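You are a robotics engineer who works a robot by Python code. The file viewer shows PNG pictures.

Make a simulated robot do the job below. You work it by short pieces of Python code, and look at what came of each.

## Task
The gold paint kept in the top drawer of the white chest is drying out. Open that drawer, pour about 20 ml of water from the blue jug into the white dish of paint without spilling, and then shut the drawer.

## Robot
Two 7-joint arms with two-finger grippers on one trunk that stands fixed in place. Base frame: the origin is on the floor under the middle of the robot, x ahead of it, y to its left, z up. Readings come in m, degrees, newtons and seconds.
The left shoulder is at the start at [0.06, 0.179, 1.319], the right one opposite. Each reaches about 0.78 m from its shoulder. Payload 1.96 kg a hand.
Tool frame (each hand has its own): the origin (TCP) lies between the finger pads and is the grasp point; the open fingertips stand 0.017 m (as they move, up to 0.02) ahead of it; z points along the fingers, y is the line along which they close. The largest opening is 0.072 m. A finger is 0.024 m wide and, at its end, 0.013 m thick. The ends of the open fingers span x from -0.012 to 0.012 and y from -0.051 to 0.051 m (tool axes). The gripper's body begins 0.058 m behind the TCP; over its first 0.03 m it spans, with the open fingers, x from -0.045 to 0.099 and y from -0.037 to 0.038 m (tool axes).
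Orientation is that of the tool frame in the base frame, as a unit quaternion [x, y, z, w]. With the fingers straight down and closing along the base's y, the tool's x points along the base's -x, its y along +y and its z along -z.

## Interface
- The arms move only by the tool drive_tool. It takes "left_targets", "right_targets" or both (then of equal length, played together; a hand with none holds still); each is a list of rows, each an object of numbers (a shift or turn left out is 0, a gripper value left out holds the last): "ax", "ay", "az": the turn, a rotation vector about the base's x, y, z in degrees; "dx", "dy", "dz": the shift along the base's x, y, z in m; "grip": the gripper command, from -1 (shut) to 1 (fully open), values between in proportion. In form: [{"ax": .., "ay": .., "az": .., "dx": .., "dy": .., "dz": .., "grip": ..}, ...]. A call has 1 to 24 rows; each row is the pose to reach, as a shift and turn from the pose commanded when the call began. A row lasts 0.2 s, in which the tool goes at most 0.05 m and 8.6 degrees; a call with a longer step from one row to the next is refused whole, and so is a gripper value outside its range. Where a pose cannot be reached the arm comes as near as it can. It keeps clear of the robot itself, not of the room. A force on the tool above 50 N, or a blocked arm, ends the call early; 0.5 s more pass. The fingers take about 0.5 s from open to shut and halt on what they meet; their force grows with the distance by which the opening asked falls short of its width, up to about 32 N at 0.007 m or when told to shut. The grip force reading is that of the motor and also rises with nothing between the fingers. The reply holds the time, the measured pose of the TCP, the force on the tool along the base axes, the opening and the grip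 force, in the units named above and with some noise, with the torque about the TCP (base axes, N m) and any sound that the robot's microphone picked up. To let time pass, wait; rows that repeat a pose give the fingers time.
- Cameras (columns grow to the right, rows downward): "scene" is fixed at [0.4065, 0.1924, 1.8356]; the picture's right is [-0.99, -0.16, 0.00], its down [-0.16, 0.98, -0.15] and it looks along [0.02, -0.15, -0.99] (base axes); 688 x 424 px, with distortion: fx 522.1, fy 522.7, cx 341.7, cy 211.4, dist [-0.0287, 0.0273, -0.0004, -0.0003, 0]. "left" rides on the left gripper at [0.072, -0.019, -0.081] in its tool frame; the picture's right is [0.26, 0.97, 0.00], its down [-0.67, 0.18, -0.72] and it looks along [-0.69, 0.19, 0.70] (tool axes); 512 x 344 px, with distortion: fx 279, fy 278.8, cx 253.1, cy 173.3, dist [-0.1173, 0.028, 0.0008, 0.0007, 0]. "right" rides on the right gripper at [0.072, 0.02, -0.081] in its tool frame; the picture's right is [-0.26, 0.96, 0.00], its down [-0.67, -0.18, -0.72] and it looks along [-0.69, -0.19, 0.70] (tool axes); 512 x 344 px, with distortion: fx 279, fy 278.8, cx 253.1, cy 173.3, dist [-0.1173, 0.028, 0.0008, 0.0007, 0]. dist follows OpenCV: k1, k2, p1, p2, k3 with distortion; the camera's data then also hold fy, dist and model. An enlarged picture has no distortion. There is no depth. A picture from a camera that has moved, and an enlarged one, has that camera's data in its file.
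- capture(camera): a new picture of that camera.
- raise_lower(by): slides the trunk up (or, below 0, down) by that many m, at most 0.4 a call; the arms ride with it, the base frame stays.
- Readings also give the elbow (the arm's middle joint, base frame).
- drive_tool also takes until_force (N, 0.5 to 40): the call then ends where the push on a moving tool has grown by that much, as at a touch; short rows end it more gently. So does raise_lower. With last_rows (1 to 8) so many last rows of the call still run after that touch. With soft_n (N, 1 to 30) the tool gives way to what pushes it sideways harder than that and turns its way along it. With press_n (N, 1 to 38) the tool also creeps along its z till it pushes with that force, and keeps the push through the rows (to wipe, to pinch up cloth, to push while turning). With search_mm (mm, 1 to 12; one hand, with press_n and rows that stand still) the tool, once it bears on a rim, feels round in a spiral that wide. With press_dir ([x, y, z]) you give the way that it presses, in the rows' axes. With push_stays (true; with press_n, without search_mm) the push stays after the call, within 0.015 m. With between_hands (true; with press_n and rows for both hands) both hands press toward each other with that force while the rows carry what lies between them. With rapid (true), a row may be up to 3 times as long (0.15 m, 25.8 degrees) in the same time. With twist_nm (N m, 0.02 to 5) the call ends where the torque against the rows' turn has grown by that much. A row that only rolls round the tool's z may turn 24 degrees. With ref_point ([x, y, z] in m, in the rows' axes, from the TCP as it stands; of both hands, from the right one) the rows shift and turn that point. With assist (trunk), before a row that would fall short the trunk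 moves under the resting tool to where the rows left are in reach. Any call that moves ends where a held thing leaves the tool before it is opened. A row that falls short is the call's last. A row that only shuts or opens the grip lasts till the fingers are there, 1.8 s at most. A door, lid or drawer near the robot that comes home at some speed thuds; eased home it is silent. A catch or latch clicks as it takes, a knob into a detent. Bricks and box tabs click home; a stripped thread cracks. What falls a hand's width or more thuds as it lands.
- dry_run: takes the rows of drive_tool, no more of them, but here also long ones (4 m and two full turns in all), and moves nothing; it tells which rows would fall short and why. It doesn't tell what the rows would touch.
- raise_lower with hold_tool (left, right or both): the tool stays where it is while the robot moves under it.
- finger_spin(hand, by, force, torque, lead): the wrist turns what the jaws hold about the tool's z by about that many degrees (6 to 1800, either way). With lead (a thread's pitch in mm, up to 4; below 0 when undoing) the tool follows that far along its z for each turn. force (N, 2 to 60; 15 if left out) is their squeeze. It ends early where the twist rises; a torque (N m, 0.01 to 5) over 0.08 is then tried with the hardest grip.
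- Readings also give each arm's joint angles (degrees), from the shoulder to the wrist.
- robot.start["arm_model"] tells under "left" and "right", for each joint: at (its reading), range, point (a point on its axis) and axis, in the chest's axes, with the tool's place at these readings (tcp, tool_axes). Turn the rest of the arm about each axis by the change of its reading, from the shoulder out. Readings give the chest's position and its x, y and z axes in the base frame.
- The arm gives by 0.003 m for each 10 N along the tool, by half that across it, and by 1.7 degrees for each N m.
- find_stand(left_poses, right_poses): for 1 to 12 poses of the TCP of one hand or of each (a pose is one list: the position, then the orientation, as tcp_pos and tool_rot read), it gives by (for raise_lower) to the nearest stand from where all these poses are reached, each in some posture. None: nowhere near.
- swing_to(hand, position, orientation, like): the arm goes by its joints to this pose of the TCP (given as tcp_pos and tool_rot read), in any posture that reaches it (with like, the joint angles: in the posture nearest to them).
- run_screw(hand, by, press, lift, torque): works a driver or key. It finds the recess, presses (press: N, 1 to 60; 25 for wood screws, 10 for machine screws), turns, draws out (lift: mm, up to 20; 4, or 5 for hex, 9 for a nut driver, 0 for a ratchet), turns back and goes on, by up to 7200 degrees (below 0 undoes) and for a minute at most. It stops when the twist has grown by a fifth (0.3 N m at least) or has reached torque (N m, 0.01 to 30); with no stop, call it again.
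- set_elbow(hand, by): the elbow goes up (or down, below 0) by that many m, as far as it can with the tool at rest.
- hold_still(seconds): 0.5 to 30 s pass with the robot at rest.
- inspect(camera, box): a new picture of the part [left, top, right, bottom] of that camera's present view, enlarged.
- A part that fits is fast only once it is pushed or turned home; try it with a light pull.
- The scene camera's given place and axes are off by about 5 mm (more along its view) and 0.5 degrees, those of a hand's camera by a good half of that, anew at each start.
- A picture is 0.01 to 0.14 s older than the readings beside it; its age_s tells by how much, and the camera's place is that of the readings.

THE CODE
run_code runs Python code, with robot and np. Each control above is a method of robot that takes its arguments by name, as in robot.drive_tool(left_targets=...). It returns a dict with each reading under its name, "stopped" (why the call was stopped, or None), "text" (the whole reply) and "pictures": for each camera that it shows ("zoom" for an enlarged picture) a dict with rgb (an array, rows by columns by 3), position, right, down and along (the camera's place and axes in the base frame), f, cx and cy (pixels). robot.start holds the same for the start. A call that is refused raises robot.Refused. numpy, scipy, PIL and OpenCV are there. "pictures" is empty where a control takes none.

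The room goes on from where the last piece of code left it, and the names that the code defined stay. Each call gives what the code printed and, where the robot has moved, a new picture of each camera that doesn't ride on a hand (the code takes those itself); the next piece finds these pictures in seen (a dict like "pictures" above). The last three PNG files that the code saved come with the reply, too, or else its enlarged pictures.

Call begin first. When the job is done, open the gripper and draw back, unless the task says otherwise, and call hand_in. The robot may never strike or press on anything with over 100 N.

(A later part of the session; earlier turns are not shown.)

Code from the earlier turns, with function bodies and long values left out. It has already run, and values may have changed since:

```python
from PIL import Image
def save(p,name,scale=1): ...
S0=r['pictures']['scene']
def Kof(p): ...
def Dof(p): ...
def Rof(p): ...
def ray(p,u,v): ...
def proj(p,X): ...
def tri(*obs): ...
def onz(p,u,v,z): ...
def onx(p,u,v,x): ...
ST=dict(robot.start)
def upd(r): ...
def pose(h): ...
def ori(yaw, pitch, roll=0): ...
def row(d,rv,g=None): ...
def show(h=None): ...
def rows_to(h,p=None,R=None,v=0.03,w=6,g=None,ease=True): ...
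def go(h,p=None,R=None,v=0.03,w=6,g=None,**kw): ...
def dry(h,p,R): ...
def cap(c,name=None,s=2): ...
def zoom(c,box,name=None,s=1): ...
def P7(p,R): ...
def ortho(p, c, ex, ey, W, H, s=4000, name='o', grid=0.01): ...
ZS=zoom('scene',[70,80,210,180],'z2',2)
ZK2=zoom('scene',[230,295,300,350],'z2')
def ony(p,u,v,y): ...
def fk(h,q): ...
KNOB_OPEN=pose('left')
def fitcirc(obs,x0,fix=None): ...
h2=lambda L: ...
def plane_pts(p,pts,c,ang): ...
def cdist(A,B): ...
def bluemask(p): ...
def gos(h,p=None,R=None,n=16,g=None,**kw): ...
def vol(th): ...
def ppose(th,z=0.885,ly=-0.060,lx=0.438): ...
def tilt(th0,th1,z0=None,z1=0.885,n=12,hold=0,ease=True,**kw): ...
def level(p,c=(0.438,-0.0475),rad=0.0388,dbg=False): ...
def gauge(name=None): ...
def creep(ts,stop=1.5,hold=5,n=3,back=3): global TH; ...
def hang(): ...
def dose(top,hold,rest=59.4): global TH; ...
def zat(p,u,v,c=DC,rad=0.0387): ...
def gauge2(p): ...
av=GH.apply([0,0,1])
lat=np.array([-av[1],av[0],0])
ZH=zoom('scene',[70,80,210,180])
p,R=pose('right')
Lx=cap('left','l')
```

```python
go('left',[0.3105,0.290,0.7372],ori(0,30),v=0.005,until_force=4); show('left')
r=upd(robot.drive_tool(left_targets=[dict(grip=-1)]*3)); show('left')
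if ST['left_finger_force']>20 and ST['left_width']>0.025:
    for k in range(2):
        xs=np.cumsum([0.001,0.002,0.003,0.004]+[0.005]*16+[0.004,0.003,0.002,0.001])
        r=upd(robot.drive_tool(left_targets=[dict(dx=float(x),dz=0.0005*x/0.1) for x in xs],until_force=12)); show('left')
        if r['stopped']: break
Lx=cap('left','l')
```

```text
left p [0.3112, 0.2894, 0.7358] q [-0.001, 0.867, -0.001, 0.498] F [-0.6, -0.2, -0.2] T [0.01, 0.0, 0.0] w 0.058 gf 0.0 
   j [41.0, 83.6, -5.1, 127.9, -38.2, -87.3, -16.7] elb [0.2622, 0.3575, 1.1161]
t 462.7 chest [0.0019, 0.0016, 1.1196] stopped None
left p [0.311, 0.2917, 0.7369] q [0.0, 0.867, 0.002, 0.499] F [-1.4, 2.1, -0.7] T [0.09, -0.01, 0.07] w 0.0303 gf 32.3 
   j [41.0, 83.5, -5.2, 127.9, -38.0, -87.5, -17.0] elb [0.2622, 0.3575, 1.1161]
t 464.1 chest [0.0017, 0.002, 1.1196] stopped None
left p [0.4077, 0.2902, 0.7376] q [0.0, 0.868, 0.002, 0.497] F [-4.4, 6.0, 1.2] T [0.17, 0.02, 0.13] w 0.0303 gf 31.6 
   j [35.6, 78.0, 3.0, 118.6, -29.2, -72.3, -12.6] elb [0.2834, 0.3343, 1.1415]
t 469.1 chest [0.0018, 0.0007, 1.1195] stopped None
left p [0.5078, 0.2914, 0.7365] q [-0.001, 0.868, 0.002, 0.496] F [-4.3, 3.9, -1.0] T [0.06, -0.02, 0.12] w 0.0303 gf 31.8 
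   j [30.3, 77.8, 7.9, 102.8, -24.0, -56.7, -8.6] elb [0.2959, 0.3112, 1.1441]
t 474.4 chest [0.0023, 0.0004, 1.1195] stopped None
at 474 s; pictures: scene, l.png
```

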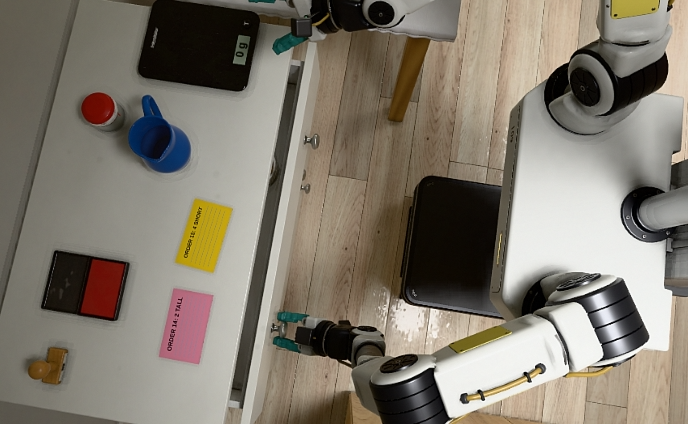

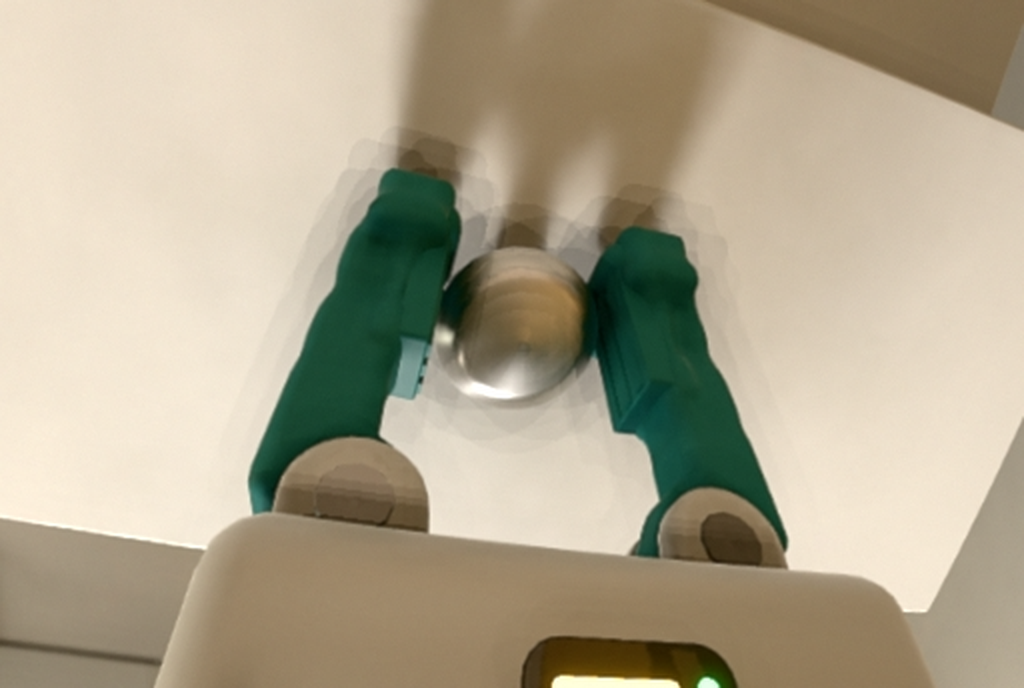

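```python
xs=np.cumsum([0.001,0.002,0.003]+[0.004]*9+[0.003,0.002,0.001])
r=upd(robot.drive_tool(left_targets=[dict(dx=float(x),dy=0.001*min(1,(i+1)/4)) for i,x in enumerate(xs)],until_force=10)); show('left')
r=upd(robot.drive_tool(left_targets=[dict(dx=0.001*(i+1)) for i in range(18)],until_force=9)); print(r['text'])
```

```text
left p [0.5609, 0.2893, 0.7361] q [0.0, 0.867, 0.0, 0.498] F [3.6, 2.0, 0.6] T [0.18, 0.11, 0.26] w 0.0303 gf 32.3 
   j [27.7, 79.8, 9.4, 92.3, -22.8, -48.7, -6.4] elb [0.3029, 0.2997, 1.1367]
t 477.8 chest [0.0042, 0.0012, 1.1203] stopped None
time: 480.6
left_tcp_pos: [0.5648, 0.2912, 0.7362]
left_tool_rot: [0.0, 0.867, 0.0, 0.498]
left_ft_force: [-2.8, 0.9, 0.4]
left_torque: [-0.28, 0.01, -0.26]
left_width: 0.0303
left_finger_force: 31.5
left_joint angles: [27.5, 80.2, 9.5, 91.0, -22.9, -47.8, -6.1]
left_elbow: [0.302, 0.3009, 1.1317]
right_tcp_pos: [0.5776, -0.1994, 1.0797]
right_tool_rot: [0.712, 0.453, 0.477, 0.245]
right_ft_force: [0.2, 0.3, 0.8]
right_torque: [0.02, 0.02, -0.01]
right_width: 0.0715
right_finger_force: 0.1
right_joint angles: [53.5, 25.7, 52.9, 120.9, 2.5, -20.7, 96.1]
right_elbow: [0.1624, -0.272, 1.3554]
left joints allow a turn about the tool's z of: [220.0, -240.0]
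trunk travel left (down, up): [-0.665, 0.325]
chest position: [0.0021, 0.0001, 1.1189]
chest axes: [[1.0, -0.0002, -0.0018], [0.0002, 1.0, -0.0003], [0.0018, 0.0003, 1.0]]
heard: click
stopped in row 11 (left hand): the force on the tool changed by as much as was asked; the commanded pose now lies on the row's line, as far along as the tool got
at 481 s; pictures: scene
```

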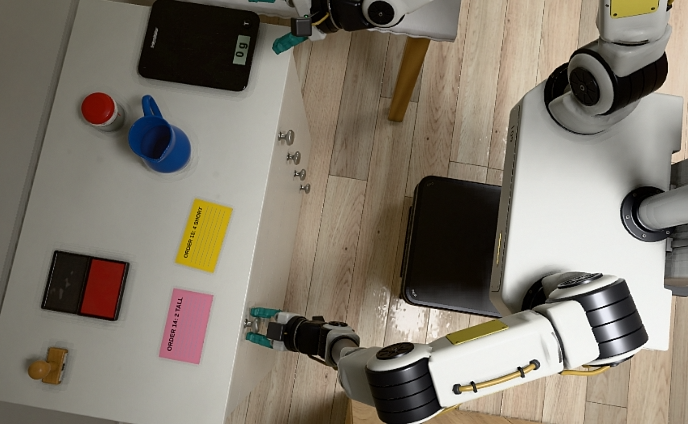

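```python
r=upd(robot.drive_tool(left_targets=[dict(grip=1)]*3))
go('left',[0.47,0.29,0.78],ori(0,30),v=0.015)
Lx=cap('left','l')
r=upd(robot.raise_lower(by=0.2))
go('right',[0.48,-0.22,1.22],ori(0,50,90))
go('left',[0.42,0.29,1.08],ori(0,60))
r=upd(robot.hold_still(seconds=2)); show()
ZK3=zoom('scene',[230,295,300,350])
Image.fromarray(np.hstack([ZK2['rgb'],ZK3['rgb']]).astype(np.uint8)).save('m.png')
Sf=cap('scene')
Image.fromarray(np.hstack([S0['rgb'][:,:340],Sf['rgb'][:,:340]]).astype(np.uint8)).resize((1360,848),Image.LANCZOS).save('m2.png')
```

```text
left p [0.4201, 0.2901, 1.0771] q [0.0, 0.966, -0.001, 0.258] F [-0.4, 0.3, 0.2] T [-0.02, 0.01, -0.01] w 0.0716 gf 0.1 
   j [35.7, 31.3, 13.0, 133.4, -28.6, -12.8, 3.4] elb [0.1982, 0.2734, 1.5302]
right p [0.4798, -0.2226, 1.222] q [0.663, 0.666, 0.242, 0.244] F [0.5, -0.3, 0.2] T [0.02, -0.02, -0.01] w 0.0715 gf 0.0 
   j [46.6, 9.9, 39.6, 131.8, -3.4, 0.8, 83.5] elb [0.1256, -0.2158, 1.5812]
t 492.9 chest [0.0015, 0.0004, 1.3172] stopped None
at 493 s; pictures: scene, l.png, m.png, m2.png
```

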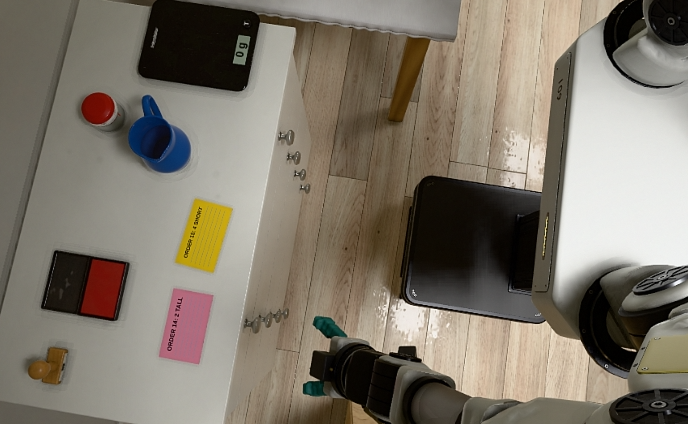

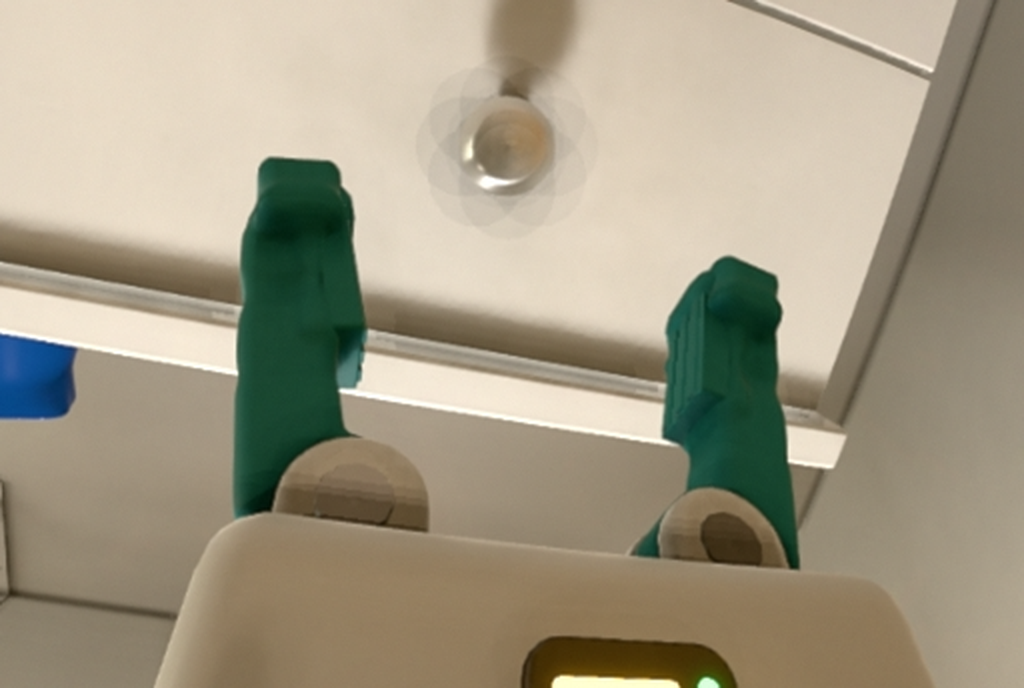

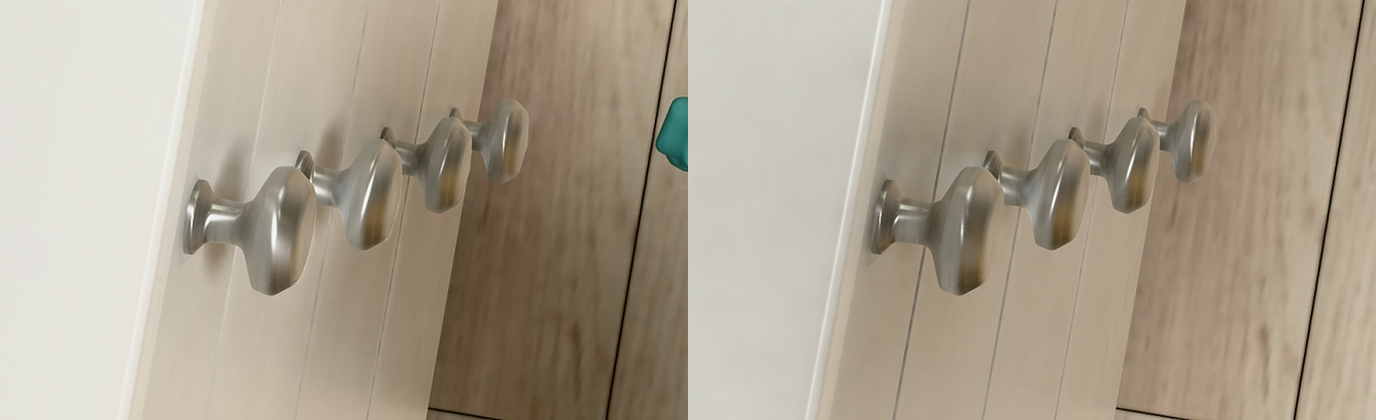

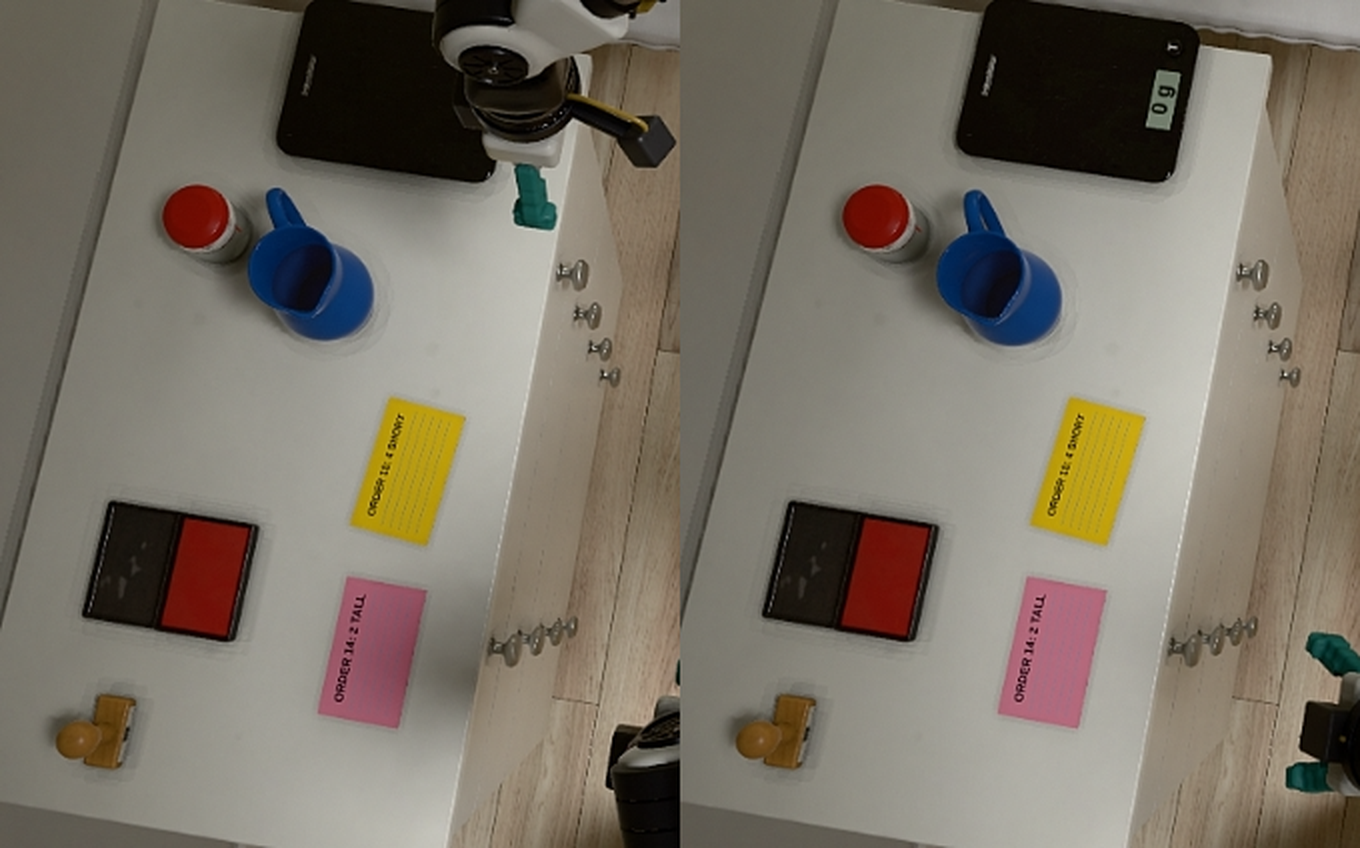

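Request:
hand_in()

```text
Handed in.
```

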